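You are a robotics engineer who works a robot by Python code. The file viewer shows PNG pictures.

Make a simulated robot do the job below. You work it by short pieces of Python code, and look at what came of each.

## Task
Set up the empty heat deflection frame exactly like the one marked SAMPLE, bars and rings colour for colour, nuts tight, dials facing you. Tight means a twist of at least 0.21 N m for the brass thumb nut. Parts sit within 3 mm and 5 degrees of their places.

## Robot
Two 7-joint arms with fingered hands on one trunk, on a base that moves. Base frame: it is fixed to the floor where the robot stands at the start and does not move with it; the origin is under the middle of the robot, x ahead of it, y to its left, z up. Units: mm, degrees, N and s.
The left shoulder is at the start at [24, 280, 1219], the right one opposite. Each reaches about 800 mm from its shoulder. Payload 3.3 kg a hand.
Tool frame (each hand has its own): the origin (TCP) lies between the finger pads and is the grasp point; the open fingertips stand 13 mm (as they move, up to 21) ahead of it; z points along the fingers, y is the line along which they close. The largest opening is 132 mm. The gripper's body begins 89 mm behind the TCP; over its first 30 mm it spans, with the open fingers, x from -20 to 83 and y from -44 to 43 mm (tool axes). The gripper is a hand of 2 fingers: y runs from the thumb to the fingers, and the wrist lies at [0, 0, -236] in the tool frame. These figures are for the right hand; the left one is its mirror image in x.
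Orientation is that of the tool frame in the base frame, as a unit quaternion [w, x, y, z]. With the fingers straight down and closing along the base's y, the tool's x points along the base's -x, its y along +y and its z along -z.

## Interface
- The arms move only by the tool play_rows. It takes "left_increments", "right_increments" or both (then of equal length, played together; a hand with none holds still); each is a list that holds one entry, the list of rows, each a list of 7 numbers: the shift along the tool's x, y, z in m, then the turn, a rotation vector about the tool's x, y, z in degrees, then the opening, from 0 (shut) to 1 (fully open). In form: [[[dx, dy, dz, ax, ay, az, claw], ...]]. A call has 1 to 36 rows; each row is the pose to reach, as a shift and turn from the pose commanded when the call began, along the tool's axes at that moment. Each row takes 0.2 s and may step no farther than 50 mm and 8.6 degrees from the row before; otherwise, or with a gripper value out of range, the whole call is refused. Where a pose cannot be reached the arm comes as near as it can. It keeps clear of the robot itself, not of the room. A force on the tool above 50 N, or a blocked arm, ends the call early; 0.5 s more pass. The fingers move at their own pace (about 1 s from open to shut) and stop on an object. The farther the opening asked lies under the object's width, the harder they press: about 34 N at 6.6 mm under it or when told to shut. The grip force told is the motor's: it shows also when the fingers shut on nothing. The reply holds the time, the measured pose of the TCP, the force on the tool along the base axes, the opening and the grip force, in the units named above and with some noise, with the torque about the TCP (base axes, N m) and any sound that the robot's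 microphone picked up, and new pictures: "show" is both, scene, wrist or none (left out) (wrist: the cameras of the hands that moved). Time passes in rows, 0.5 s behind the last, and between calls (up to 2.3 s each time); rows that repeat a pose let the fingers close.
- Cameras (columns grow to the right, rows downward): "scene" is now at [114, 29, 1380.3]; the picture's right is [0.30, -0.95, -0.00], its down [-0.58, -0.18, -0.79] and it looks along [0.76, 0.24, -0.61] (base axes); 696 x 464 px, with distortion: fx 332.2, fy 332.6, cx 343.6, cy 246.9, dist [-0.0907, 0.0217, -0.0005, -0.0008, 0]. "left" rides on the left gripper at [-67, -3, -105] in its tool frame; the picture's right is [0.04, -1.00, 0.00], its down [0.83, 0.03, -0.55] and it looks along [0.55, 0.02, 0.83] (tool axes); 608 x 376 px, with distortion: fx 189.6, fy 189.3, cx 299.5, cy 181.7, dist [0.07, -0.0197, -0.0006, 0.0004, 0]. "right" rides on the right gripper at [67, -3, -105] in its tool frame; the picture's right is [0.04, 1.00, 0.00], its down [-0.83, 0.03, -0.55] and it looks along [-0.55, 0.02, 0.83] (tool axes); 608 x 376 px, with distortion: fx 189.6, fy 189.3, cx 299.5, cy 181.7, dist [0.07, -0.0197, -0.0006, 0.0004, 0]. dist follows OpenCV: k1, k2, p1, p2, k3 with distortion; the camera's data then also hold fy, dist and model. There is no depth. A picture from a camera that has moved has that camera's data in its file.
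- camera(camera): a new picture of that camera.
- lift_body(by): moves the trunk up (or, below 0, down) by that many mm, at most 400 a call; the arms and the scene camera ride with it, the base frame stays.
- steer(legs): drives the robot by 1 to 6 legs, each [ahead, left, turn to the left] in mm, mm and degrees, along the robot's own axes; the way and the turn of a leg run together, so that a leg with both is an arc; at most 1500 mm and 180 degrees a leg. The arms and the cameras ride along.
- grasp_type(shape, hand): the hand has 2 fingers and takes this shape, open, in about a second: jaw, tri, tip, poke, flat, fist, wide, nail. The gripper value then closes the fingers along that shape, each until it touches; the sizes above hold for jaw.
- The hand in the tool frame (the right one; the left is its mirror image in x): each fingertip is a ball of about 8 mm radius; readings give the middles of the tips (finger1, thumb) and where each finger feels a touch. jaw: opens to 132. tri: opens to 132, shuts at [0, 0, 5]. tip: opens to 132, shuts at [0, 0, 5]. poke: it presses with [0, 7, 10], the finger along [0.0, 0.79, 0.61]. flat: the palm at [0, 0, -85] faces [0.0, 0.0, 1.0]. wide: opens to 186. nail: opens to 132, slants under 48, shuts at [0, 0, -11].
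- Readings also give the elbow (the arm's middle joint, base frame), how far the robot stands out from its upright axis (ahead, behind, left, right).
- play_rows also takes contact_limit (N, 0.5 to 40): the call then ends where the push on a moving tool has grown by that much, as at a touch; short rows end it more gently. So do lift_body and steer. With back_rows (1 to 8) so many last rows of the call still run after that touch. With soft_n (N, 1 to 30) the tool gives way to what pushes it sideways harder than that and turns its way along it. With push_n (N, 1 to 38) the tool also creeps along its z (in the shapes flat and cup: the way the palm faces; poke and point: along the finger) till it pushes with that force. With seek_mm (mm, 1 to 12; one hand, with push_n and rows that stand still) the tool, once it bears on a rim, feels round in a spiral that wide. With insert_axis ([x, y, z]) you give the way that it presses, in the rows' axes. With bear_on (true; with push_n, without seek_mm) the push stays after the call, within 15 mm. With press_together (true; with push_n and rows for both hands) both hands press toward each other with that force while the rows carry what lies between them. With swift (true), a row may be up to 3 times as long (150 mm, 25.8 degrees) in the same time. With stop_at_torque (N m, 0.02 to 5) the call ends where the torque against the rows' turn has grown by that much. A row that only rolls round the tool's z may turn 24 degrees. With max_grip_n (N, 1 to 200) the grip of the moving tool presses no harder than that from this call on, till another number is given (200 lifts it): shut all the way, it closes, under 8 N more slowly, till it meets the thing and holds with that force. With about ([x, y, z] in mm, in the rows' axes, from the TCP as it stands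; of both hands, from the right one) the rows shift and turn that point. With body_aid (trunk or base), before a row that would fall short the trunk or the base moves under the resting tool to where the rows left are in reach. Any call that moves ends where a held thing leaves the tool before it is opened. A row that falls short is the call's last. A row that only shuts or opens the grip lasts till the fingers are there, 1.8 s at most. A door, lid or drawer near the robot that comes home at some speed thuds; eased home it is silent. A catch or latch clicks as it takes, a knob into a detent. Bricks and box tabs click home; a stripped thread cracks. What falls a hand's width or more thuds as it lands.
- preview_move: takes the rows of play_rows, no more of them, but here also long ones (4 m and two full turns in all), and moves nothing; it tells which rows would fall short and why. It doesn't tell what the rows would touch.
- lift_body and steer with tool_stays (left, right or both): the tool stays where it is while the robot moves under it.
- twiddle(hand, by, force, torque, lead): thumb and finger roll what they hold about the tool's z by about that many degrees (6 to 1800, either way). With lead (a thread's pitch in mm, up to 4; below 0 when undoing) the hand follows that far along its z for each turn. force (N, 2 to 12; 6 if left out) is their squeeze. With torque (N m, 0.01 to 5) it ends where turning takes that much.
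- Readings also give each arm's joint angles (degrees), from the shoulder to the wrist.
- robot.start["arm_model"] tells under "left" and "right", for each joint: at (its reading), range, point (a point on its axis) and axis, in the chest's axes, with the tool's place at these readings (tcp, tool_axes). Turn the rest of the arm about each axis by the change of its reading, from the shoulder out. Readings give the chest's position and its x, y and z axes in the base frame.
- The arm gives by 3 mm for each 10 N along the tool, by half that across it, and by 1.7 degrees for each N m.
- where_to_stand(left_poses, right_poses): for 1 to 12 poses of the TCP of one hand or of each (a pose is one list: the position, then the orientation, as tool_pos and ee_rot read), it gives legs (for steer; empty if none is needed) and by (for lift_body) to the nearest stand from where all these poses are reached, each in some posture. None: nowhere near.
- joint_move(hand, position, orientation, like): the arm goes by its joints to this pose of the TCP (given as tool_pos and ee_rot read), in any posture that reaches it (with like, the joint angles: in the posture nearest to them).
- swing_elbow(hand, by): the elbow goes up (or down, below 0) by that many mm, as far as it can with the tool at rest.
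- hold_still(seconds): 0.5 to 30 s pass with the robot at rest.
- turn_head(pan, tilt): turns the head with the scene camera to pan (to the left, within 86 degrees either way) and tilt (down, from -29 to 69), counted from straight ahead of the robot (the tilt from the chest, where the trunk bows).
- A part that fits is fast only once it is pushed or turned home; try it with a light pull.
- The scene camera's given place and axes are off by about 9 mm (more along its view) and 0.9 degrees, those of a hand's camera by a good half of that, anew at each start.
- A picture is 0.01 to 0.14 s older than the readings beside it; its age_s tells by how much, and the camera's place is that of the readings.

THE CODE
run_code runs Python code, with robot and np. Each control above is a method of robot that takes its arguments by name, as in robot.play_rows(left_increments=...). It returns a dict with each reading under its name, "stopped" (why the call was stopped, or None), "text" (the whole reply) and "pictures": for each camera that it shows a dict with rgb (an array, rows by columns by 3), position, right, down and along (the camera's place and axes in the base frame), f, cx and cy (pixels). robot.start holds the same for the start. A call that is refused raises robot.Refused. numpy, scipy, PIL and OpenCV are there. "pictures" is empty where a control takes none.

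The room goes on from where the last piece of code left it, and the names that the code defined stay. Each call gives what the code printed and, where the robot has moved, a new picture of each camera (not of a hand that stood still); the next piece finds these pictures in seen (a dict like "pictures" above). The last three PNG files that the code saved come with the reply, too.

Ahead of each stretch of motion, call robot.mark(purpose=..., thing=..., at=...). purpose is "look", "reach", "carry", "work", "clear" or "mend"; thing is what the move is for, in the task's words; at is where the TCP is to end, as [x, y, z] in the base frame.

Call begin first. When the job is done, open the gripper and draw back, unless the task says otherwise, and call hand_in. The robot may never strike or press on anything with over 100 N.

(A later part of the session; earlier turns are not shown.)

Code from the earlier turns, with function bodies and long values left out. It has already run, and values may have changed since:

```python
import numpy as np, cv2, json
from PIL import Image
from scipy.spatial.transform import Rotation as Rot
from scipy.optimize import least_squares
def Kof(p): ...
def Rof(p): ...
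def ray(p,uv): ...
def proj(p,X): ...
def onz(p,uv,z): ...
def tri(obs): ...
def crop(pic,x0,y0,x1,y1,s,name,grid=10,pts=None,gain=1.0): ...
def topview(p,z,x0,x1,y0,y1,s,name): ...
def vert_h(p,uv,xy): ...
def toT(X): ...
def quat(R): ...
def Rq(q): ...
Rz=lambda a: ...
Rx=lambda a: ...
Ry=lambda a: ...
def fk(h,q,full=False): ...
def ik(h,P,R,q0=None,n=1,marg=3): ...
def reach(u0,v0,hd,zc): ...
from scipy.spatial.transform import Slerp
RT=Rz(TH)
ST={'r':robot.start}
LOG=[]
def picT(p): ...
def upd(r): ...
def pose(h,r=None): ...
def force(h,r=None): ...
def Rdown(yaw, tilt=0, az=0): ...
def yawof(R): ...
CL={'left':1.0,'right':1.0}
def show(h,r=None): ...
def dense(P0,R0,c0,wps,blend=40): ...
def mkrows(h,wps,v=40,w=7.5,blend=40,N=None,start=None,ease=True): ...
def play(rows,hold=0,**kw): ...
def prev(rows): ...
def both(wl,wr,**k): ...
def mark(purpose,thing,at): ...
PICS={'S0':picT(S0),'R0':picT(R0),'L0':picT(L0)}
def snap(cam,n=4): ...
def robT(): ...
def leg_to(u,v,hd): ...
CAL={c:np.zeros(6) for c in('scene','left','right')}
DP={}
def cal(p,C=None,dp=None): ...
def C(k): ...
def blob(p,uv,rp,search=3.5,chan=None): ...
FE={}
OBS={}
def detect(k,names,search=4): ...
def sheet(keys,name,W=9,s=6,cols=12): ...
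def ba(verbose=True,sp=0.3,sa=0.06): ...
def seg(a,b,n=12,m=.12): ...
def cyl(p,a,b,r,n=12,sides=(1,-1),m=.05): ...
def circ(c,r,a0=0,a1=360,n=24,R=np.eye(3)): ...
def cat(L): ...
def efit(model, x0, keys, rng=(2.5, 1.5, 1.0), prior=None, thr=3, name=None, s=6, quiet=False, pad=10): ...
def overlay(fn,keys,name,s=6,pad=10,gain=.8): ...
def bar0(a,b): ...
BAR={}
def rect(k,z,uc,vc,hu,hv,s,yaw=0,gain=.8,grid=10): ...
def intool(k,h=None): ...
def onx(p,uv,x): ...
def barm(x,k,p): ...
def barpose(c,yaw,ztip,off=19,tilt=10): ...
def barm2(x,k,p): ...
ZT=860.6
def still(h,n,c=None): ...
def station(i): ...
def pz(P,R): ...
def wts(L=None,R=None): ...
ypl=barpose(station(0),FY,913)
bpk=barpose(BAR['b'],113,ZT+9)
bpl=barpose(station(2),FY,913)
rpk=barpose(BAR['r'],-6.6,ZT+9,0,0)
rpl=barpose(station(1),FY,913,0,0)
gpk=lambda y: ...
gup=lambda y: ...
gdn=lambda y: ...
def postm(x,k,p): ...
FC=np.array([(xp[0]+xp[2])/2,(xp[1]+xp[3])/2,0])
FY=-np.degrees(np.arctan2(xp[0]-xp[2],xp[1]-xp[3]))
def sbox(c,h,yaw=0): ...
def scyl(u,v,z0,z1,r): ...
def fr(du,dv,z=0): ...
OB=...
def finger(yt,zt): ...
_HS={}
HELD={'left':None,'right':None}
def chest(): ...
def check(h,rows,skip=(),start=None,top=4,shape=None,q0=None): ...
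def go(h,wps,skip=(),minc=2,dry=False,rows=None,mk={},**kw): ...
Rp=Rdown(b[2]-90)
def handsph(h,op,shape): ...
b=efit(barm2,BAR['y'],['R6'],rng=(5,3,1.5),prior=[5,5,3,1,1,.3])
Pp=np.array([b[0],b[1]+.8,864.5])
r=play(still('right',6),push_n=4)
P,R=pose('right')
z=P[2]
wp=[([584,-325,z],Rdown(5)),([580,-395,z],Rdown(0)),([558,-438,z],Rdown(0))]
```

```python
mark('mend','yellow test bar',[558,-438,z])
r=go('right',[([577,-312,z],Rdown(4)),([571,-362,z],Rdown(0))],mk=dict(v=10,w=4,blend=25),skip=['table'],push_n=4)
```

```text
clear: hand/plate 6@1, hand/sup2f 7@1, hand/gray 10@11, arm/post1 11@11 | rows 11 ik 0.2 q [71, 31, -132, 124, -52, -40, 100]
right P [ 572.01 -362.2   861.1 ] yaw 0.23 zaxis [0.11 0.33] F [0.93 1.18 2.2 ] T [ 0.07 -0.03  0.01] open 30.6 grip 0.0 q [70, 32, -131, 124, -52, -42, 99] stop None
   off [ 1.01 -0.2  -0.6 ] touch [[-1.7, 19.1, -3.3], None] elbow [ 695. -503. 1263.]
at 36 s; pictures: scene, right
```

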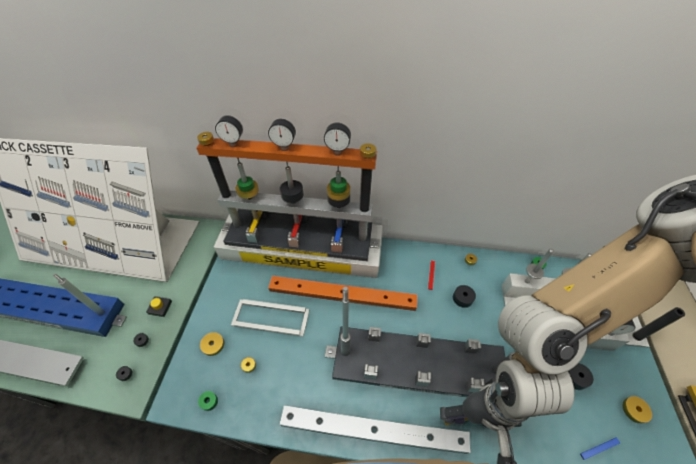

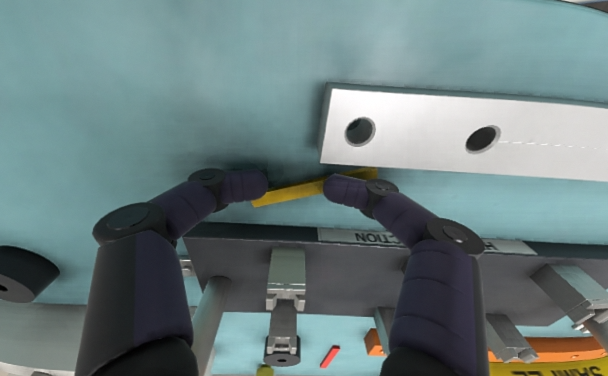

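```python
PICS['R7']=snap('right')
Image.fromarray(rect('R7',ZT+4,572,-360,60,90,7,gain=.6)).save('a.png')
print([onz(C('R7'),uv,ZT+4) for uv in[(252,201),(254,207),(375,167),(378,176)]])
P,R=pose('right');print([P+R@t for t in ST['r']['right_fingertips']])
```

```text
[array([ 592.78, -390.54,  864.6 ]), array([ 597.96, -389.6 ,  864.6 ]), array([ 562.7 , -316.86,  864.6 ]), array([ 568.69, -313.36,  864.6 ])]
[array([ 572.09, -339.16,  871.93]), array([ 572.28, -386.86,  872.36])]
at 36 s; pictures: a.png
```

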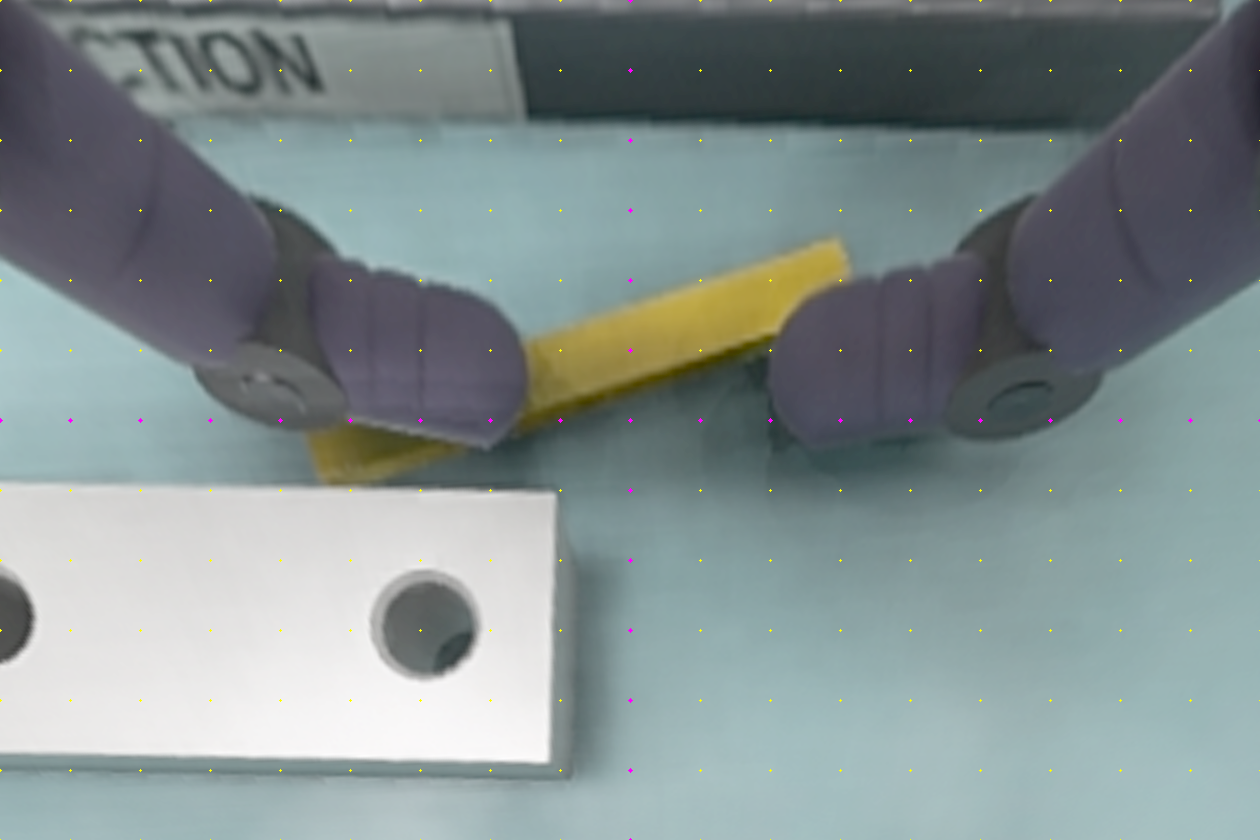

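```python
P,R=pose('right');mark('mend','yellow test bar',P+[1,-112,0])
r=go('right',[(P+[1,-112,0],R)],mk=dict(v=11,w=4),skip=['table'],push_n=4)
PICS['R8']=snap('right');P,R=pose('right')
Image.fromarray(rect('R8',ZT+4,P[0],P[1],70,100,6,gain=.6)).save('a.png')
```

```text
clear: arm/post1 11@1, hand/gray 11@1, hand/plate 32@11, hand/post1 35@6 | rows 12 ik 0.2 q [72, 61, -138, 126, -33, -40, 61]
right P [ 571.56 -475.48  861.7 ] yaw 0.23 zaxis [-0.03  0.25] F [-0.61  0.35  3.6 ] T [0.06 0.01 0.03] open 30.4 grip 0.1 q [70, 63, -136, 126, -34, -41, 60] stop None
   off [-1.45 -1.28  0.6 ] touch [[-2.2, 19.3, -2.5], None] elbow [ 628. -638. 1295.]
at 39 s; pictures: scene, right, a.png
```

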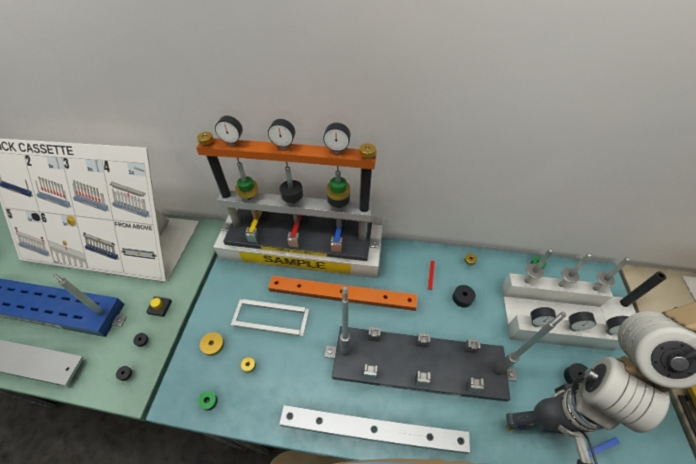

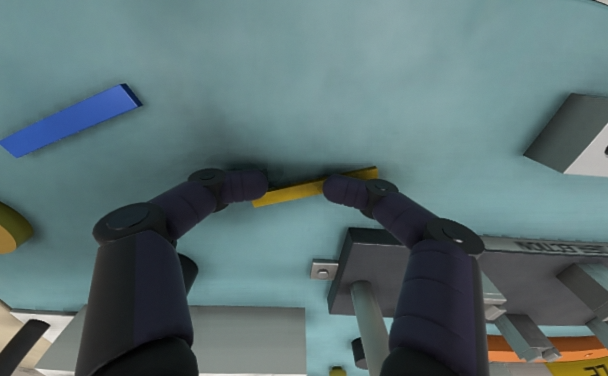

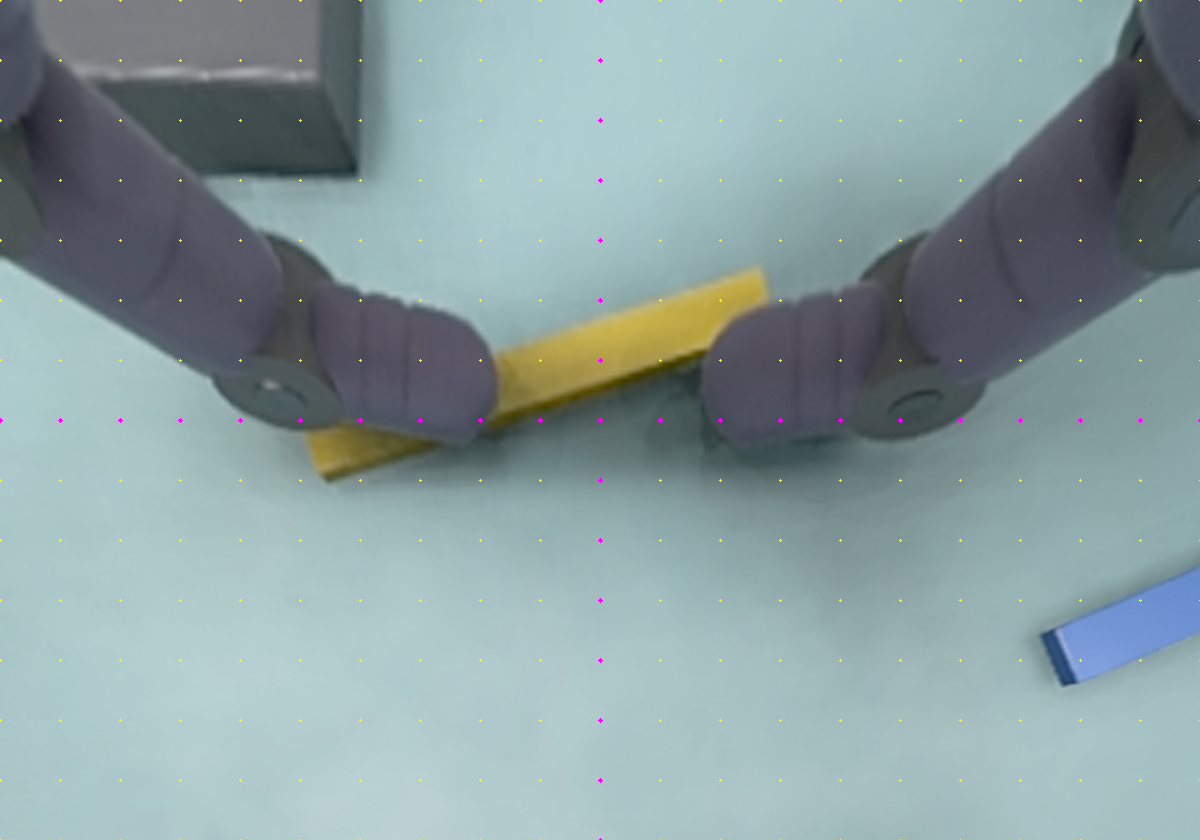

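```python
BAR['y']=np.array([579.8,-466.2,108.4,80,10,864.6]);b=BAR['y']
Ph,Rh=barpose(b,b[2],ZT+8+20);P,R=pose('right')
mark('mend','yellow test bar',Ph)
r=go('right',[(P+[0,0,14],R),(P+[4,-3,26],Rdown(54,5,108),.2),(Ph,Rh,21/132)],mk=dict(v=15,w=8,blend=6),skip=['table'])
PICS['R9']=snap('right')
b=efit(barm2,BAR['y'],['R9'],rng=(5,3,1.5),prior=[5,5,3,1,1,.3],name='a.png')
```

```text
clear: hand/plate 34@1, hand/postlo1 41@17, hand/post1 49@17, hand/sup2f 54@1 | rows 17 ik 0.2 q [80, 73, -142, 123, -28, -23, -62]
right P [ 585.71 -481.27  875.8 ] yaw 108.06 zaxis [-3.01  9.46] F [-0.76 -0.16 -0.2 ] T [-0.03  0.01  0.01] open 22.5 grip 0.1 q [64, 77, -123, 123, -33, -24, -64] stop None
   off [ 1.3   1.32 -1.47] touch None elbow [ 577. -681. 1317.]
fit [ 578.96 -465.98  107.9    80.37    9.83  864.62] sd [0.11 0.29 0.13 0.31 0.09 0.3 ] n 36 / 36 med px 0.11
at 44 s; pictures: scene, right, a.png
```

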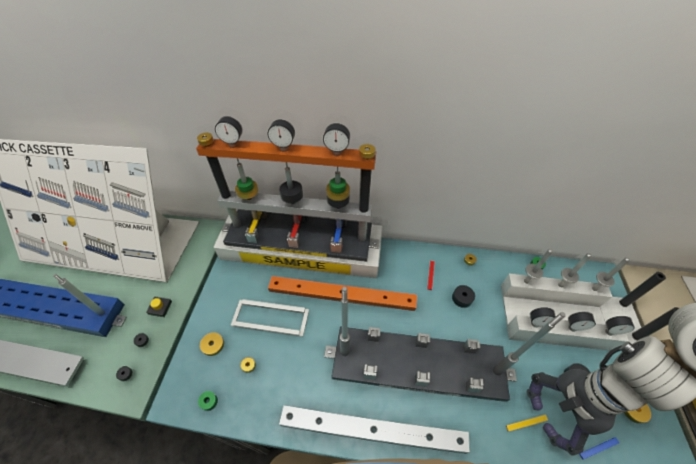

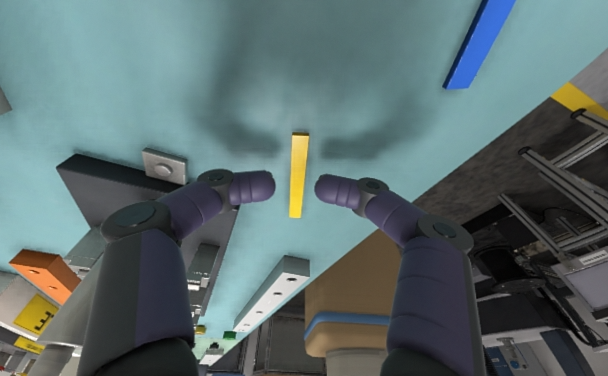

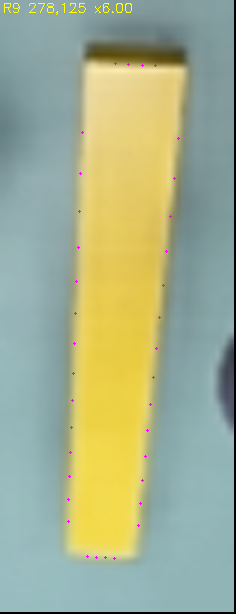

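```python
MNT={}
for h in('left','right'):
    P,R=pose(h,robot.start);p=picT(robot.start['pictures'][h]);MNT[h]=(R.T@(p['position']-P),R.T@Rof(p));print(h,MNT[h][0])
def toolof(p,h):R=Rof(p)@MNT[h][1].T;return p['position']-R@MNT[h][0],R
for k in['R2','R3','R4','R5','R6','R7','R8','R9']:
    P,R=toolof(PICS[k],'right');print(k,P,P-PICS[k]['tool'][0],np.degrees(Rot.from_matrix(R@PICS[k]['tool'][1].T).as_rotvec()))
print('aim',Ph)
for i in range(3):
    p=robot.camera(camera='right');print(toolof(picT(p['pictures']['right']),'right')[0],p['pictures']['right']['age_s'],p.keys())
print(toolof(picT(seen['right']),'right')[0])
```

```text
left [ -66.1   -1.2 -104.6]
right [  65.01   -2.22 -105.86]
R2 [ 630.87 -594.8  1164.34] [-0.02 -0.36 -0.36] [-0.16 -0.19 -0.01]
R3 [ 550.44 -435.51  895.19] [-0.48 -0.58 -0.41] [-0.24 -0.15  0.06]
R4 [ 533.54 -431.88  856.81] [ 0.81 -1.34 -1.19] [-0.3   0.02  0.  ]
R5 [ 609.59 -289.76  897.37] [-0.23 -1.01 -1.83] [-0.15 -0.02  0.07]
R6 [ 588.56 -290.9   885.56] [-0.23 -0.49  0.56] [-0.08 -0.03  0.15]
R7 [ 571.96 -364.19  861.35] [-0.05 -2.    0.25] [-0.32 -0.08  0.15]
R8 [ 571.47 -476.86  860.79] [-0.09 -1.39 -0.91] [-0.14 -0.07  0.11]
R9 [ 587.38 -483.09  874.27] [ 1.67 -1.83 -1.53] [ 0.13 -0.02  0.04]
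aim [ 584.41 -482.59  877.27]
[ 587.38 -483.09  874.27] 0.076 dict_keys(['stopped', 'text', 'taken', 'pictures'])
[ 587.38 -483.09  874.27] 0.076 dict_keys(['stopped', 'text', 'taken', 'pictures'])
[ 587.38 -483.09  874.27] 0.076 dict_keys(['stopped', 'text', 'taken', 'pictures'])
[ 587.38 -483.09  874.27]
at 44 s; pictures: none, as the robot has not moved
```

```python
print({k:DP[k].round(2).tolist() for k in DP})
for h,pre in(('right','R'),('left','L')):
    Rm=Rot.from_matrix(np.array([PICS[k]['tool'][1].T@Rof(PICS[k]) for k in PICS if k[0]==pre])).mean().as_matrix();MNT[h]=(np.array([67. if h=='right' else -67.,-3,-105]),Rm);print(Rm.T.round(4).tolist())
def sphm(p,c,r,away,span=75,n=14):
    d=c-p['position'];D=np.linalg.norm(d);d/=D;a=away-d*(away@d);a/=np.linalg.norm(a);b_=np.cross(d,a);t=np.radians(np.linspace(-span,span,n))[:,None];k=r/D
    return c-d*r*k+r*np.sqrt(1-k*k)*(np.cos(t)*a+np.sin(t)*b_),-np.sin(t)*a+np.cos(t)*b_
TIPS={'R2':[[-0.2,73.5,5.4],[-0.1,-73.7,5.0]],'R3':[[-0.4,17.4,-11.1],[0.3,-19.5,-12.0]],'R9':ST['r']['right_fingertips'],'R1':[[-0.2,73.5,5.4],[-0.1,-73.7,5.0]],'L2':[[0.1,73.9,4.6],[-0.1,-75.3,5.1]],'L5':[[0.1,73.9,4.6],[-0.1,-75.3,5.1]]}
def tipm(x,k,p):
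    h=PICS[k]['cam'];P,R=toolof(PICS[k],h);L=[]
    if k in DP:P=P+DP[k][:3]
    for t in TIPS[k]:
        t=np.array(t);aw=np.array([0,0,1.]) if abs(t[1])>60 else np.array([-.5*(1 if h=='right' else -1),-np.sign(t[1]),0])
        L.append(sphm(p,P+R@(t+x[:3]),x[3],R@aw,70))
    return L
xr=efit(tipm,[1,0,0,8],['R2','R3','R9'],rng=(4,2.5,1.5),prior=[3,3,3,.3],name='a.png',s=4)
xl=efit(tipm,[0,0,0,8],['L2','L5'],rng=(4,2.5,1.5),prior=[3,3,3,.3],name='b.png',s=4)
```

```text
{'L0': [0.15, 0.06, 0.05, 0.02, -0.04, -0.02], 'L1': [-0.01, -0.15, -0.04, -0.05, 0.01, -0.0], 'L2': [-0.02, -0.01, -0.16, 0.04, 0.03, -0.01], 'R0': [0.04, -0.13, 0.01, -0.1, -0.03, 0.03], 'R2': [-0.46, -0.09, -0.05, -0.02, 0.08, 0.0], 'S1': [0.05, -0.1, 0.06, -0.01, -0.01, -0.02], 'S2': [-0.0, 0.05, 0.03, 0.0, 0.01, 0.01], 'R3': [0.19, -0.26, -0.17, -0.03, 0.01, -0.04], 'S3': [-0.06, 0.04, 0.01, 0.0, 0.01, 0.01], 'L4': [0.1, 0.17, 0.1, 0.03, -0.06, 0.02], 'L5': [-0.03, 0.02, 0.05, -0.01, 0.0, 0.02], 'R5': [-0.03, 0.51, 0.23, 0.06, 0.01, 0.04], 'S4': [-0.01, 0.01, 0.0, -0.0, -0.0, 0.0], 'S5': [0.01, -0.02, -0.06, 0.01, 0.01, 0.0]}
[[0.0413, 0.9991, -0.0002], [-0.8328, 0.0343, -0.5526], [-0.5521, 0.0229, 0.8335]]
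[[0.0407, -0.9992, 0.0002], [0.8328, 0.0338, -0.5525], [0.5521, 0.0227, 0.8335]]
fit [ 1.28  1.13 -0.82  8.01] sd [0.11 0.04 0.15 0.03] n 75 / 84 med px 0.25
fit [-0.52 -0.89 -1.52  8.42] sd [0.07 0.05 0.23 0.1 ] n 55 / 56 med px 0.13
at 44 s; pictures: a.png, b.png
```

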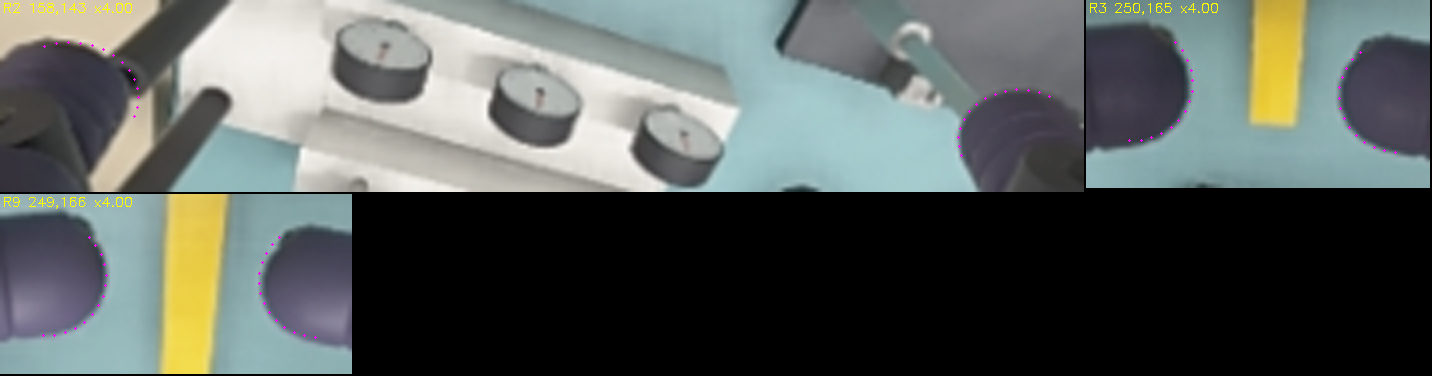

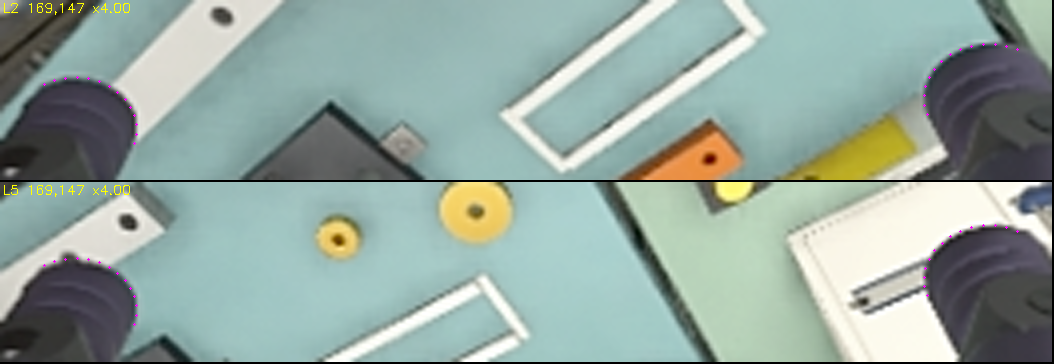

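```python
MNT['right']=(MNT['right'][0]-xr[:3],MNT['right'][1]);MNT['left']=(MNT['left'][0]-xl[:3]*[1,1,.5],MNT['left'][1])
def rpose(h,r=None):
    r=r or ST['r']; return RT.T@np.array(r[h+'_tool_pos'],float),RT.T@Rq(r[h+'_ee_rot'])
_PC={}
def upd(r):
    if 'left_tool_pos' in r: ST['r']=r;_PC.clear();LOG.append({k:v for k,v in r.items() if k not in('pictures','text')})
    return r
def pose(h,r=None):
    if h not in _PC:_PC[h]=toolof(picT(robot.camera(camera=h)['pictures'][h]),h)
    return _PC[h][0].copy(),_PC[h][1].copy()
def show(h,r=None):
    r=r or ST['r'];P,R=pose(h)
    print(h,'P',P,'(read',(rpose(h,r)[0]-P).round(1),') yaw',yawof(R)[0].round(2),'zax',(R[:,2]*57.3)[:2],'F',force(h,r),'open',r[h+'_opening'],'grip',r[h+'_finger_force'],'q',np.round(r[h+'_joint angles']).astype(int).tolist(),'stop',r['stopped'])
def pinch_bar(b,off=19,tilt=10):
    Pg,Rg=barpose(b,b[2],ZT+10.5,off,tilt)
    go('right',[(Pg+[0,0,7],Rg),(Pg,Rg)],mk=dict(v=7,w=4,blend=3),skip=['table'])
    r=play(still('right',7),push_n=3);print(r.get('right_touch'),r.get('right_mean force'))
    if r.get('right_touch') is None or None in r['right_touch']:raise RuntimeError('nails not both down')
    r=play(still('right',4,0),push_n=3,max_grip_n=5);print(r.get('right_touch'),r['right_fingertips'],r.get('right_mean force'))
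BAR['y']=b;show('right');mark('reach','yellow test bar',barpose(b,b[2],ZT+9)[0])
pinch_bar(b)
```

```text
right P [ 585.24 -483.42  876.01] (read [ 0.5  2.2 -0.2] ) yaw 108.03 zax [-3.15  9.51] F [-0.76 -0.16 -0.2 ] open 22.5 grip 0.1 q [64, 77, -123, 123, -33, -24, -64] stop None
clear: hand/plate 30@4, hand/postlo1 42@1, hand/post1 50@1, hand/b1 65@4 | rows 4 ik 0.1 q [62, 74, -123, 119, -30, -23, -65]
right P [ 584.59 -482.18  859.19] (read [-2.   1.2  0.2] ) yaw 107.92 zax [-2.98  9.48] F [-0.2 -0.1 -0.5] open 22.5 grip 0.0 q [61, 74, -123, 120, -30, -24, -65] stop None
   off [ 1.17  0.23 -0.58] touch None elbow [ 585. -677. 1305.]
right P [ 583.62 -482.47  858.24] (read [-0.1  1.  -0.9] ) yaw 107.92 zax [-3.02  9.5 ] F [ 0.24 -0.19  4.7 ] open 21.0 grip 0.0 q [61, 74, -123, 120, -29, -24, -66] stop None
[[4.3, 13.2, -3.6], [5.1, -12.6, -2.5]] [0.35, -0.15, 2.31]
right P [ 583.77 -483.28  858.18] (read [ 0.2  2.1 -1.1] ) yaw 107.99 zax [-2.98  9.4 ] F [-0.14 -0.02  2.5 ] open 6.8 grip 4.7 q [61, 74, -123, 119, -29, -24, -66] stop None
[[1.1, 3.6, -6.0], [0.3, -5.3, -5.5]] [[-1.5, 8.1, -12.2], [-0.1, -12.2, -11.7]] [0.22, -0.33, 3.06]
at 48 s; pictures: scene, right
```

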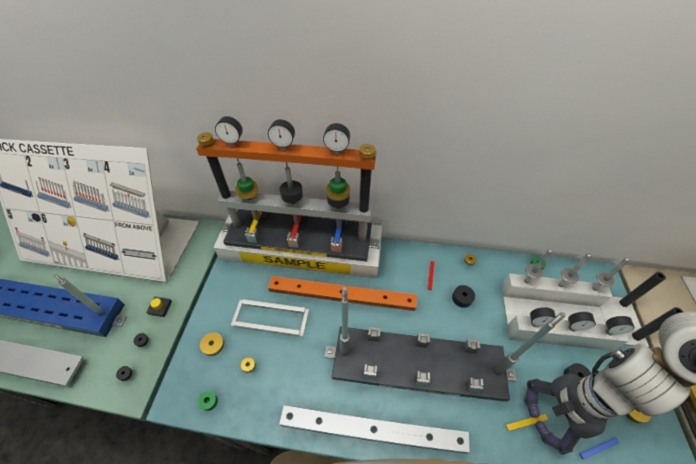

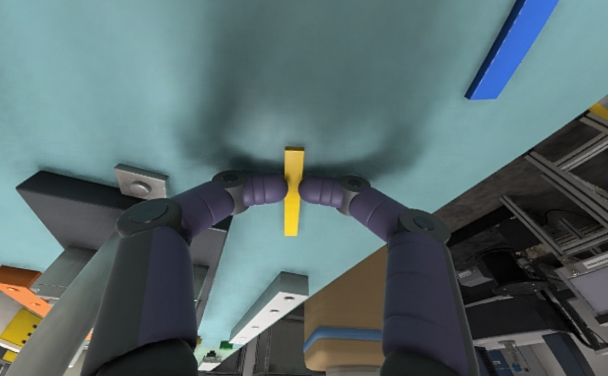

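```python
def mkrows(h,wps,v=40,w=7.5,blend=40,N=None,start=None,ease=True):
    P0,R0=start or pose(h)
    P,R,Cw=dense(P0,R0,CL[h],wps,blend)
    dp=np.linalg.norm(np.diff(P,axis=0),axis=1);da=np.degrees((R[1:]*R[:-1].inv()).magnitude())
    vs=np.repeat([wp[3] if len(wp)>3 else v for wp in wps],200).astype(float);L=np.cumsum(dp)
    for i in range(1,len(vs)):vs[i]=min(vs[i],np.sqrt(vs[i-1]**2+2*14*dp[i]))
    for i in range(len(vs)-2,-1,-1):vs[i]=min(vs[i],np.sqrt(vs[i+1]**2+2*14*dp[i]))
    s=np.r_[0,np.cumsum(np.maximum(np.maximum(dp/vs,da/w),np.abs(np.diff(Cw))/0.25)+1e-9)]
    def prof(n):
        k=np.arange(n)+.5;return np.minimum(1,np.minimum(k+.5,n-k+.3)/2.0) if ease else np.ones(n)
    if N is None:
        N=1
        while prof(N).sum()<s[-1]:N+=1
    sp=prof(N);ss=np.cumsum(sp)/sp.sum()*s[-1];idx=np.interp(ss,s,np.arange(len(s)))
    Pi=np.array([np.interp(idx,np.arange(len(s)),P[:,k]) for k in range(3)]).T;Ri=Slerp(np.arange(len(s)),R)(np.clip(idx,0,len(s)-1));Ci=np.interp(idx,np.arange(len(s)),Cw)
    return np.c_[(Pi-P0)@R0/1000,np.degrees((Rot.from_matrix(R0).inv()*Ri).as_rotvec()),np.clip(Ci,0,1)]
def hold(h,S):
    P,R=pose(h);S=np.array(S,float);HELD[h]=np.c_[(S[:,:3]-P)@R,S[:,3]]
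def barsph(b):return [[*(np.array([b[0],b[1],ZT+2])+Rz(b[2])@[a,c,0]),2.5] for a in np.linspace(-38,38,9) for c in(-2.5,2.5)]
hold('right',barsph(BAR['y']))
P,R=pose('right');Ph,Rh=barpose(station(0),FY,905+9+20)
mark('carry','yellow test bar',Ph)
wp=[(P+[0,0,26],R,0,8),([565,-440,925],Rdown(75,10,75),0,25),([575,-330,942],Rdown(25,10,25),0,30),([625,-200,940],Rh,0,30),(Ph,Rh,0,15)]
ok=go('right',wp,skip=['table'],mk=dict(blend=30),dry=True)
if ok:r=go('right',wp,skip=['table'],mk=dict(blend=30));print(r['right_fingertips'])
```

```text
clear: hand/postlo0 7@24, hand/post0 9@24, held/sup0f 14@24, held/sup0b 14@24 | rows 24 ik 0.5 q [94, -11, -134, 103, -52, -13, 128]
clear: hand/postlo0 7@24, hand/post0 9@24, held/sup0f 14@24, held/sup0b 14@24 | rows 24 ik 0.5 q [94, -11, -134, 103, -52, -13, 128]
right P [ 656.52 -172.53  921.18] (read [-2.9 -1.3 -0.8] ) yaw -1.49 zax [10.13 -0.35] F [-0.03 -0.36  0.4 ] open 3.5 grip 3.2 q [87, -6, -125, 103, -62, -19, 125] stop None
   off [ 2.76  2.08 -1.49] touch [[0.9, 4.0, -3.5], [0.8, -6.3, -3.9]] elbow [ 695. -306. 1334.]
[[0.3, 9.1, -10.5], [-0.3, -11.1, -11.7]]
at 54 s; pictures: scene, right
```

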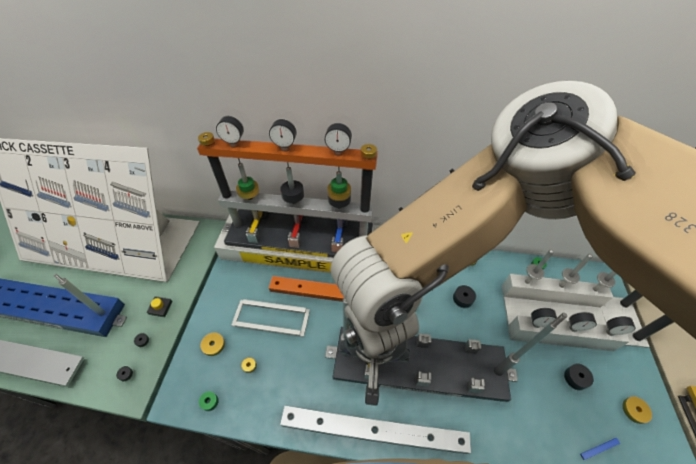

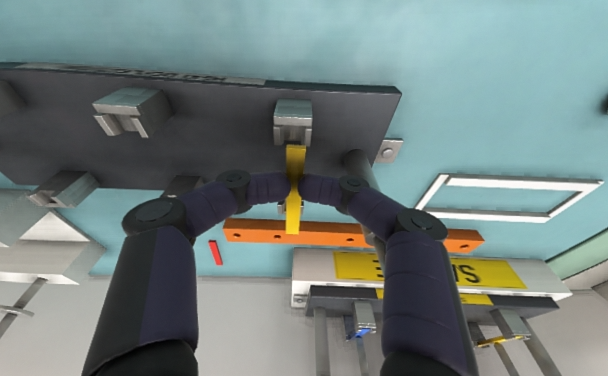

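```python
PICS['R10']=snap('right');PICS['S10']=snap('scene')
crop(PICS['R10'],230,80,370,250,7,'a.png',gain=1.4)
crop(PICS['R10'],10,70,210,225,7,'b.png',gain=1.4)
crop(PICS['R6'],230,200,430,360,7,'c.png',gain=1.4)
```

```text
at 54 s; pictures: a.png, b.png, c.png
```

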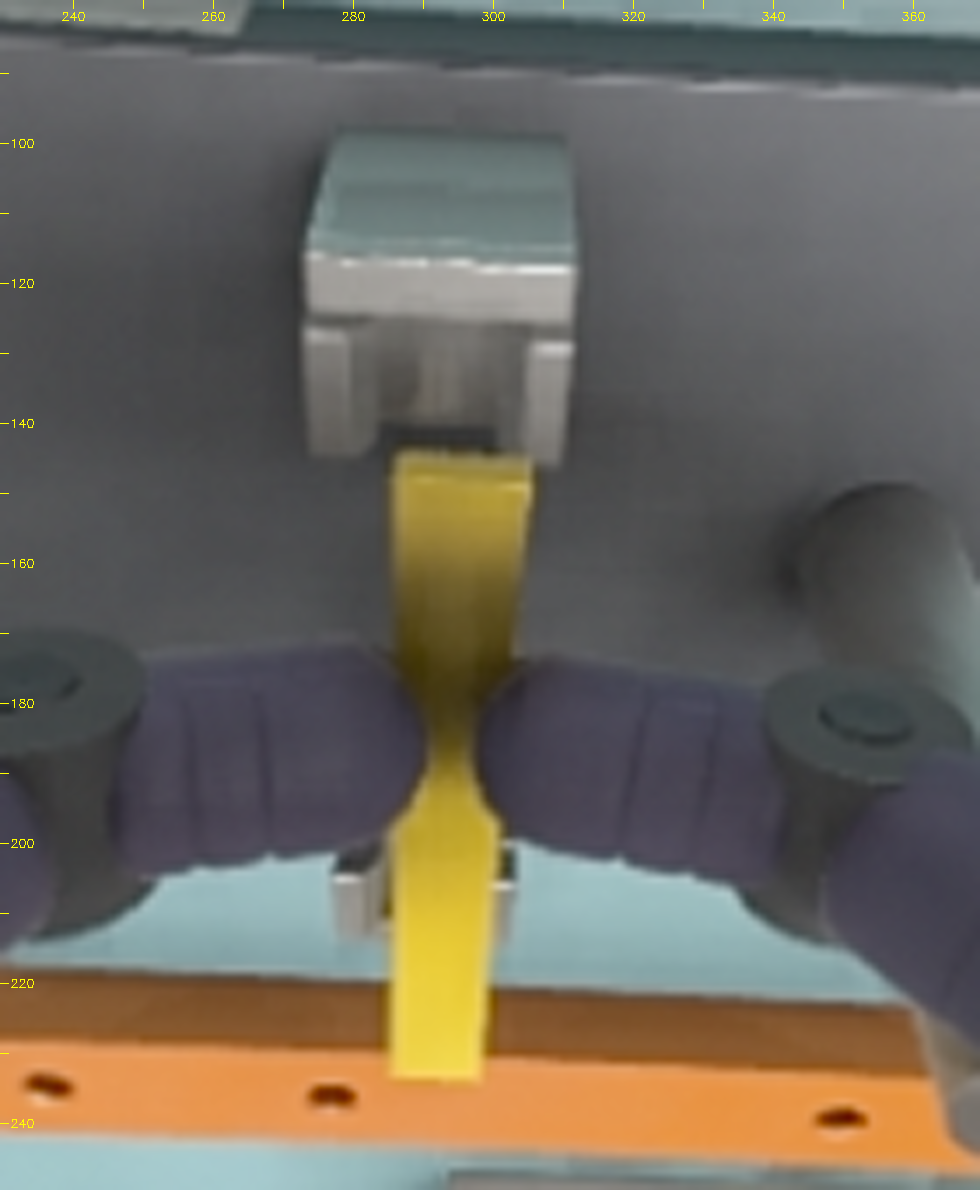

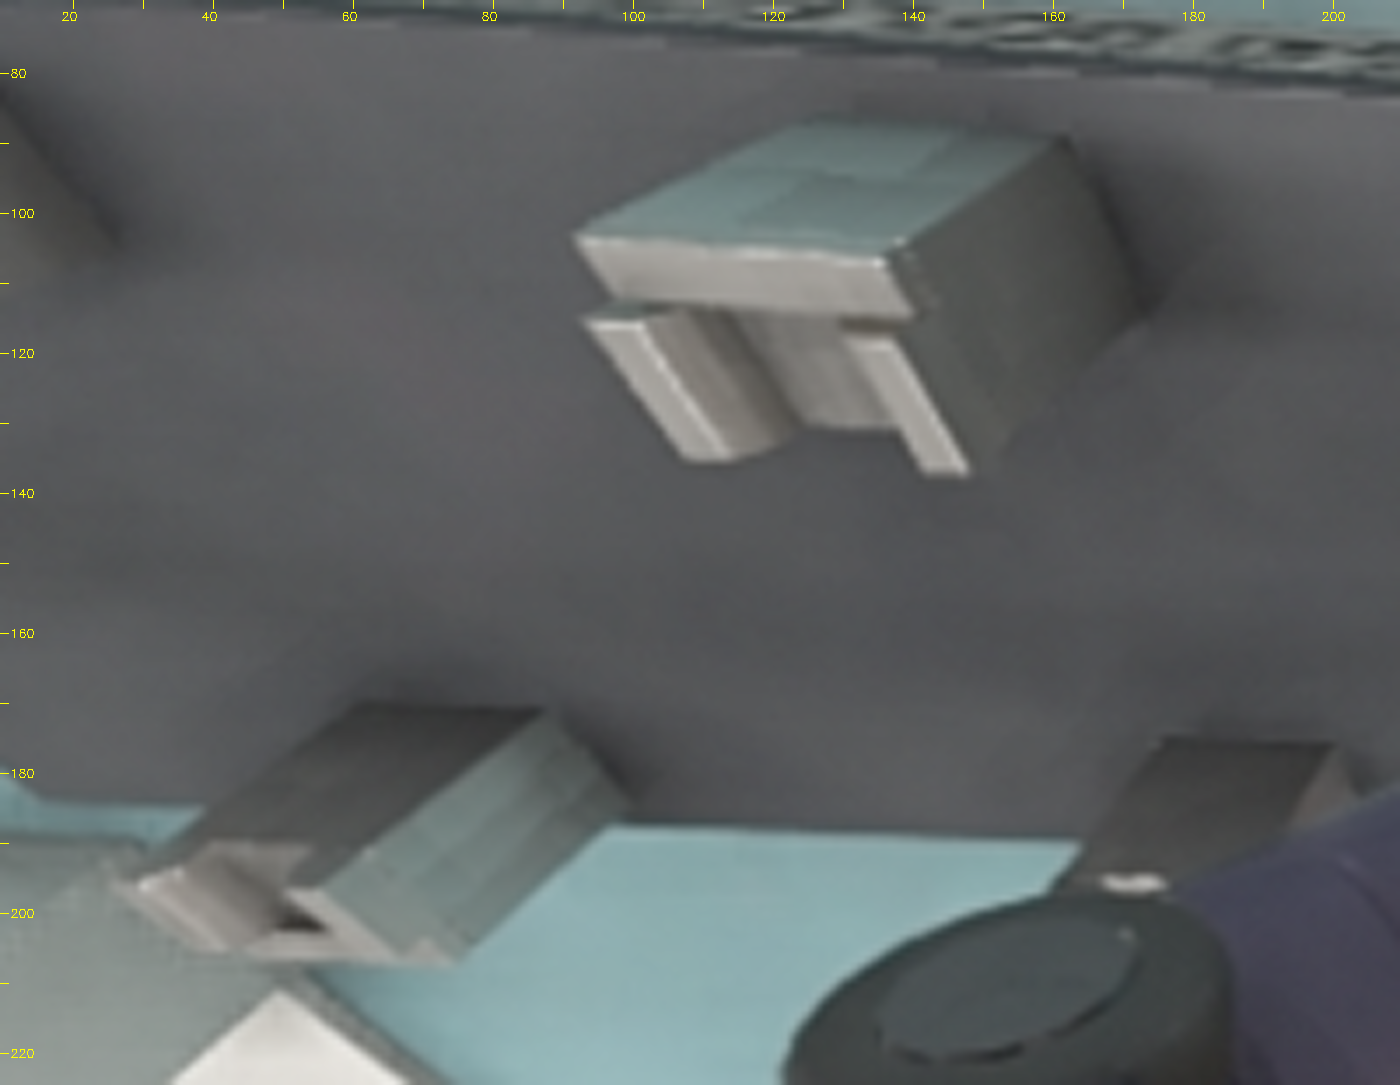

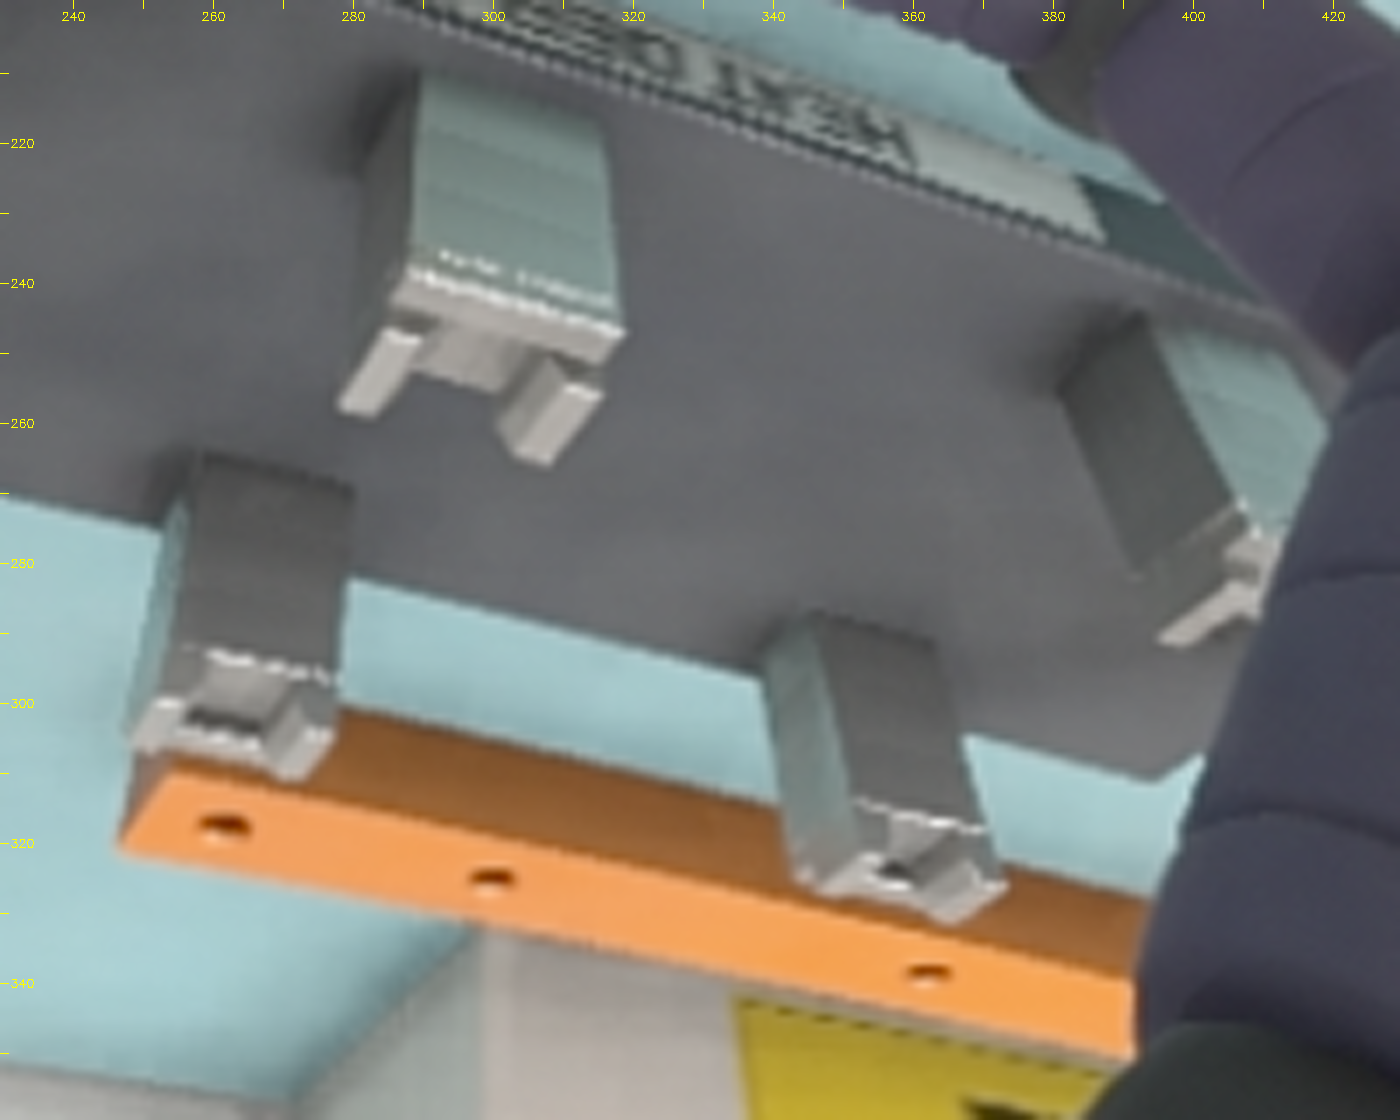

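```python
detect('R10',['O2','O3','O4','O5'],4);detect('R6',['O3','O4','O5'],4)
print([(k,(proj(C(k[0]),FE[k[1]])-OBS[k]).round(1)) for k in OBS if k[0] in('R10','R6')])
def tofr(X):return Rz(-FY)@(np.array(X)-FC)
for nm,a,b_ in[('endFR',(91.5,103.3),(288.3,238.3)),('endFL',(136,106.7),(318.7,247)),('endIR',(97,112),(285,243)),('endIL',(140,115),(316,251.3)),('sideR',(107.3,135.3),(277.7,258)),('sideL',(148,137.3),(308,266)),('floor',(124,130.3),(290,253)),('botR',(125,86.7),(289.5,210)),('botL',(162,89),(315.5,217))]:
    X,e=tri([(C('R10'),a),(C('R6'),b_)]);print(nm,tofr(X),e)
def heldbar(x,k,p):
    R=Rz(x[3])@Ry(x[4])@Rx(x[5]);c=np.array(x[:3]);f=lambda a,b_,z=0:c+R@[a,b_,z]
    return [seg(f(-39,5),f(-27,5),5),seg(f(-39,-5),f(-27,-5),5),seg(f(0,5),f(39,5),10),seg(f(0,-5),f(39,-5),10),seg(f(40,-4),f(40,4),4),seg(f(-40,-4),f(-40,4),4)]
P,R=pose('right');c=P+R@HELD['right'][:,:3].mean(0)+[0,0,1]
xb=efit(heldbar,[*c,FY,0,0],['R10'],rng=(3,2,1.2),prior=[3,3,1.5,3,3,3],name='a.png',s=9);print(tofr(xb[:3]),c)
```

```text
[(('R10', 'O3'), array([ 0.7, -1.4])), (('R10', 'O4'), array([ 1.1, -1.5])), (('R10', 'O5'), array([ 1. , -1.3])), (('R6', 'O3'), array([-1.1, -2.4])), (('R6', 'O4'), array([-0.4, -2.1])), (('R6', 'O5'), array([-0.3, -2.1]))]
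endFR [-45.25  -9.79 905.85] [[0.3, -0.9], [-0.5, 0.7]]
endFL [-45.18  11.86 905.64] [[0.4, -1.2], [-0.6, 0.9]]
endIR [-40.57 -10.07 906.01] [[0.3, -0.7], [-0.4, 0.6]]
endIL [-40.94  11.94 906.1 ] [[0.4, -1.3], [-0.6, 1.0]]
sideR [-28.45 -10.17 909.17] [[0.4, -0.7], [-0.4, 0.7]]
sideL [-28.87  11.83 909.32] [[0.3, -0.7], [-0.4, 0.6]]
floor [-30.4   -2.67 905.03] [[0.7, -1.5], [-0.8, 1.3]]
botR [-45.11 -10.14 879.38] [[0.2, -0.9], [-0.4, 0.6]]
botL [-45.54  11.42 878.5 ] [[0.3, -1.5], [-0.7, 0.9]]
fit [ 673.18 -174.37  926.21   -1.33   -1.15    0.56] sd [0.48 0.04 0.5  0.08 0.34 2.01] n 38 / 38 med px 0.09
[  2.4   96.85 926.21] [ 674.41 -173.83  926.69]
at 54 s; pictures: a.png
```

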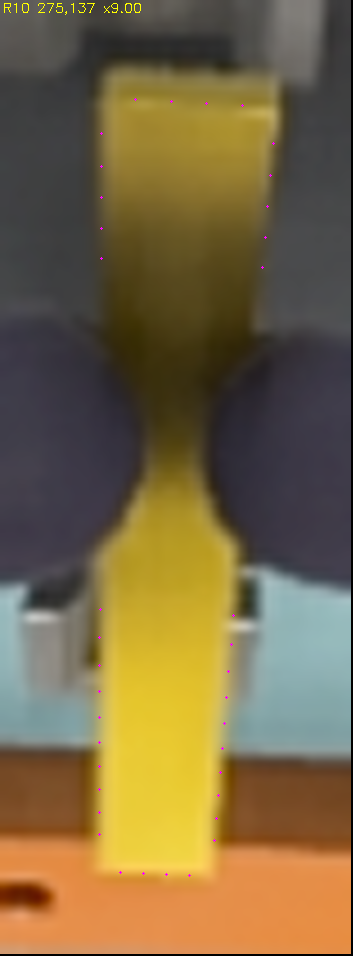

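```python
# corner: (station, side -1 front/+1 back, kind, lateral sign)
CO={'R10':[(0,-1,'eo',-1,273.1,115.9),(0,-1,'eo',1,311.9,117.4),(0,-1,'ei',-1,273.1,124.2),(0,-1,'ei',1,311.5,125.6),(0,-1,'si',-1,273.5,144.5),(0,-1,'si',1,309.6,146.1),(0,-1,'bo',-1,277.6,97.9),(0,-1,'bo',1,310.8,98.8),
 (0,1,'si',-1,276.9,204.1),(0,1,'si',1,303.4,204.9),(1,-1,'eo',-1,91.2,103.1),(1,-1,'eo',1,135.9,106.4),(1,-1,'ei',-1,96.9,112.1),(1,-1,'ei',1,140.2,114.9),(1,-1,'si',-1,107.4,135.2),(1,-1,'si',1,148.1,137.4),(1,-1,'bo',-1,124.5,86.6),(1,-1,'bo',1,162.1,88.8),
 (2,1,'bi',-1,60.5,169.9),(2,1,'bi',1,87.6,170.8),(2,1,'eo',1,74.5,207.6),(1,1,'bi',-1,175.2,174.6),(1,1,'bi',1,200.9,175.6)],
 'R6':[(1,-1,'eo',-1,288.4,237.8),(1,-1,'eo',1,319.1,246.6),(1,-1,'ei',-1,284.9,242.4),(1,-1,'ei',1,315.9,251.4),(1,-1,'si',-1,277.5,257.8),(1,-1,'si',1,307.8,266.1),(1,-1,'bo',-1,289.6,209.8),(1,-1,'bo',1,315.6,216.6),
 (1,1,'bi',-1,258.1,263.8),(1,1,'bi',1,279.9,269.1),(1,1,'si',1,277.4,303.9),(0,1,'bi',-1,345.9,286.9),(0,1,'bi',1,363.8,291.4),(0,1,'si',1,373.5,325.8),(0,-1,'bo',-1,392.8,244.2),(0,-1,'si',-1,394.9,290.6)]}
def corner(D,j,s,kind,l):
    L2,L1,L0,W,Ze,Zs,Zp,SP=D;u,z={'eo':(L2,Ze),'ei':(L1,Ze),'si':(L0,Zs),'bo':(L2,Zp),'bi':(L0,Zp)}[kind];return fr(s*u,SP*(1-j)+l*W,z)
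OBS[('R6','G5')]=blob(C('R6'),(243,37),11,5);OBS[('R6','G4')]=blob(C('R6'),(345,93),9,5);OBS[('R6','G3')]=blob(C('R6'),(485,162),8,5)
def res(x):
    o=[]
    for i,k in enumerate(CO):
        dp=x[8+6*i:14+6*i];p=cal(PICS[k],CAL,dp)
        o+=[(proj(p,corner(x[:8],*c[:4]))-c[4:])/.4 for c in CO[k]];o.append(dp/np.array([1.5]*3+[.3]*3))
        o+=[(proj(p,FE[n])-OBS[(kk,n)])/1.0 for kk,n in OBS if kk==k]
    return np.concatenate(o)
s=least_squares(res,np.r_[46,41,29,11,906,909,877,95.4,np.zeros(12)],loss='soft_l1');DIM=s.x[:8];print(DIM,s.x[8:14],s.x[14:]);print(np.round(s.fun*.4,1))
DP['R10']=s.x[8:14];DP['R6']=s.x[14:20]
xb=efit(heldbar,np.r_[xb[:3]+DP['R10'][:3],xb[3:]],['R10'],rng=(3,2,1.2),prior=[3,3,1,3,3,3]);print('bar in frame',tofr(xb[:3]),xb[3]-FY)
```

```text
Traceback (most recent call last):
  File "code42", line 18, in <module>
    s=least_squares(res,np.r_[46,41,29,11,906,909,877,95.4,np.zeros(12)],loss='soft_l1');DIM=s.x[:8];print(DIM,s.x[8:14],s.x[14:]);print(np.round(s.fun*.4,1))
  File "code42", line 16, in res
    o+=[(proj(p,FE[n])-OBS[(kk,n)])/1.0 for kk,n in OBS if kk==k]
         ~~~~~~~~~~~~~^~~~~~~~~~~~
TypeError: unsupported operand type(s) for -: 'float' and 'NoneType'
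at 54 s; pictures: none, as the robot has not moved
```

```python
for kk in [kk for kk in OBS if OBS[kk] is None]:print('drop',kk);OBS.pop(kk)
s=least_squares(res,np.r_[46,41,29,11,906,909,877,95.4,np.zeros(12)],loss='soft_l1');DIM=s.x[:8];print(DIM,s.x[8:14],s.x[14:]);print(np.round(s.fun*.4,1))
DP['R10']=s.x[8:14];DP['R6']=s.x[14:20]
xb=efit(heldbar,np.r_[xb[:3]+DP['R10'][:3],xb[3:]],['R10'],rng=(3,2,1.2),prior=[3,3,1,3,3,3]);print('bar in frame',tofr(xb[:3]),xb[3]-FY)
```

```text
drop ('R6', 'G5')
[ 45.89  41.11  28.91  11.09 903.57 906.69 876.29  95.61] [-1.6   1.39 -0.68 -0.    0.   -0.15] [ 0.2  -1.18 -2.05  0.05  0.01  0.11]
[-0.3 -0.3  0.1  0.2  0.2 -0.6 -0.3 -0.1  0.3  0.  -0.   0.1 -0.2 -0.6 -0.2  0.3  0.2  0.2  0.4  0.4 -0.3  0.2 -0.6 -0.1  0.3  0.1  0.   0.1  0.4 -0.2  0.3
  0.   0.7 -0.3  0.   0.3 -0.4 -0.2 -0.4  0.1  0.5 -0.2 -0.2  0.2 -0.5  0.3 -0.4  0.4 -0.2 -0.   0.  -0.2  0.  -0.2  0.2 -0.1  0.2 -0.  -0.6 -0.  -0.2  0.5
  0.  -0.  -0.3 -0.   0.2 -0.3  0.1 -0.4 -0.1 -1.   0.1  1.   0.5 -0.   0.7  0.2  0.1  0.6 -0.1 -0.3 -0.1  0.1  0.1  0.4 -0.4 -0.3  0.1  0.   0.1 -0.3 -0.5
  0.1  0.   0.1 -0.2 -0.2  0.  -0.1 -0.  -0.1  0.2 -0.   0.1  0.2]
fit [ 671.62 -173.25  925.44   -1.47   -1.14    0.98] sd [0.44 0.04 0.46 0.08 0.32 2.02] n 38 / 38 med px 0.09
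bar in frame [  0.83  97.94 925.44] -0.27147286103544954
at 54 s; pictures: none, as the robot has not moved
```

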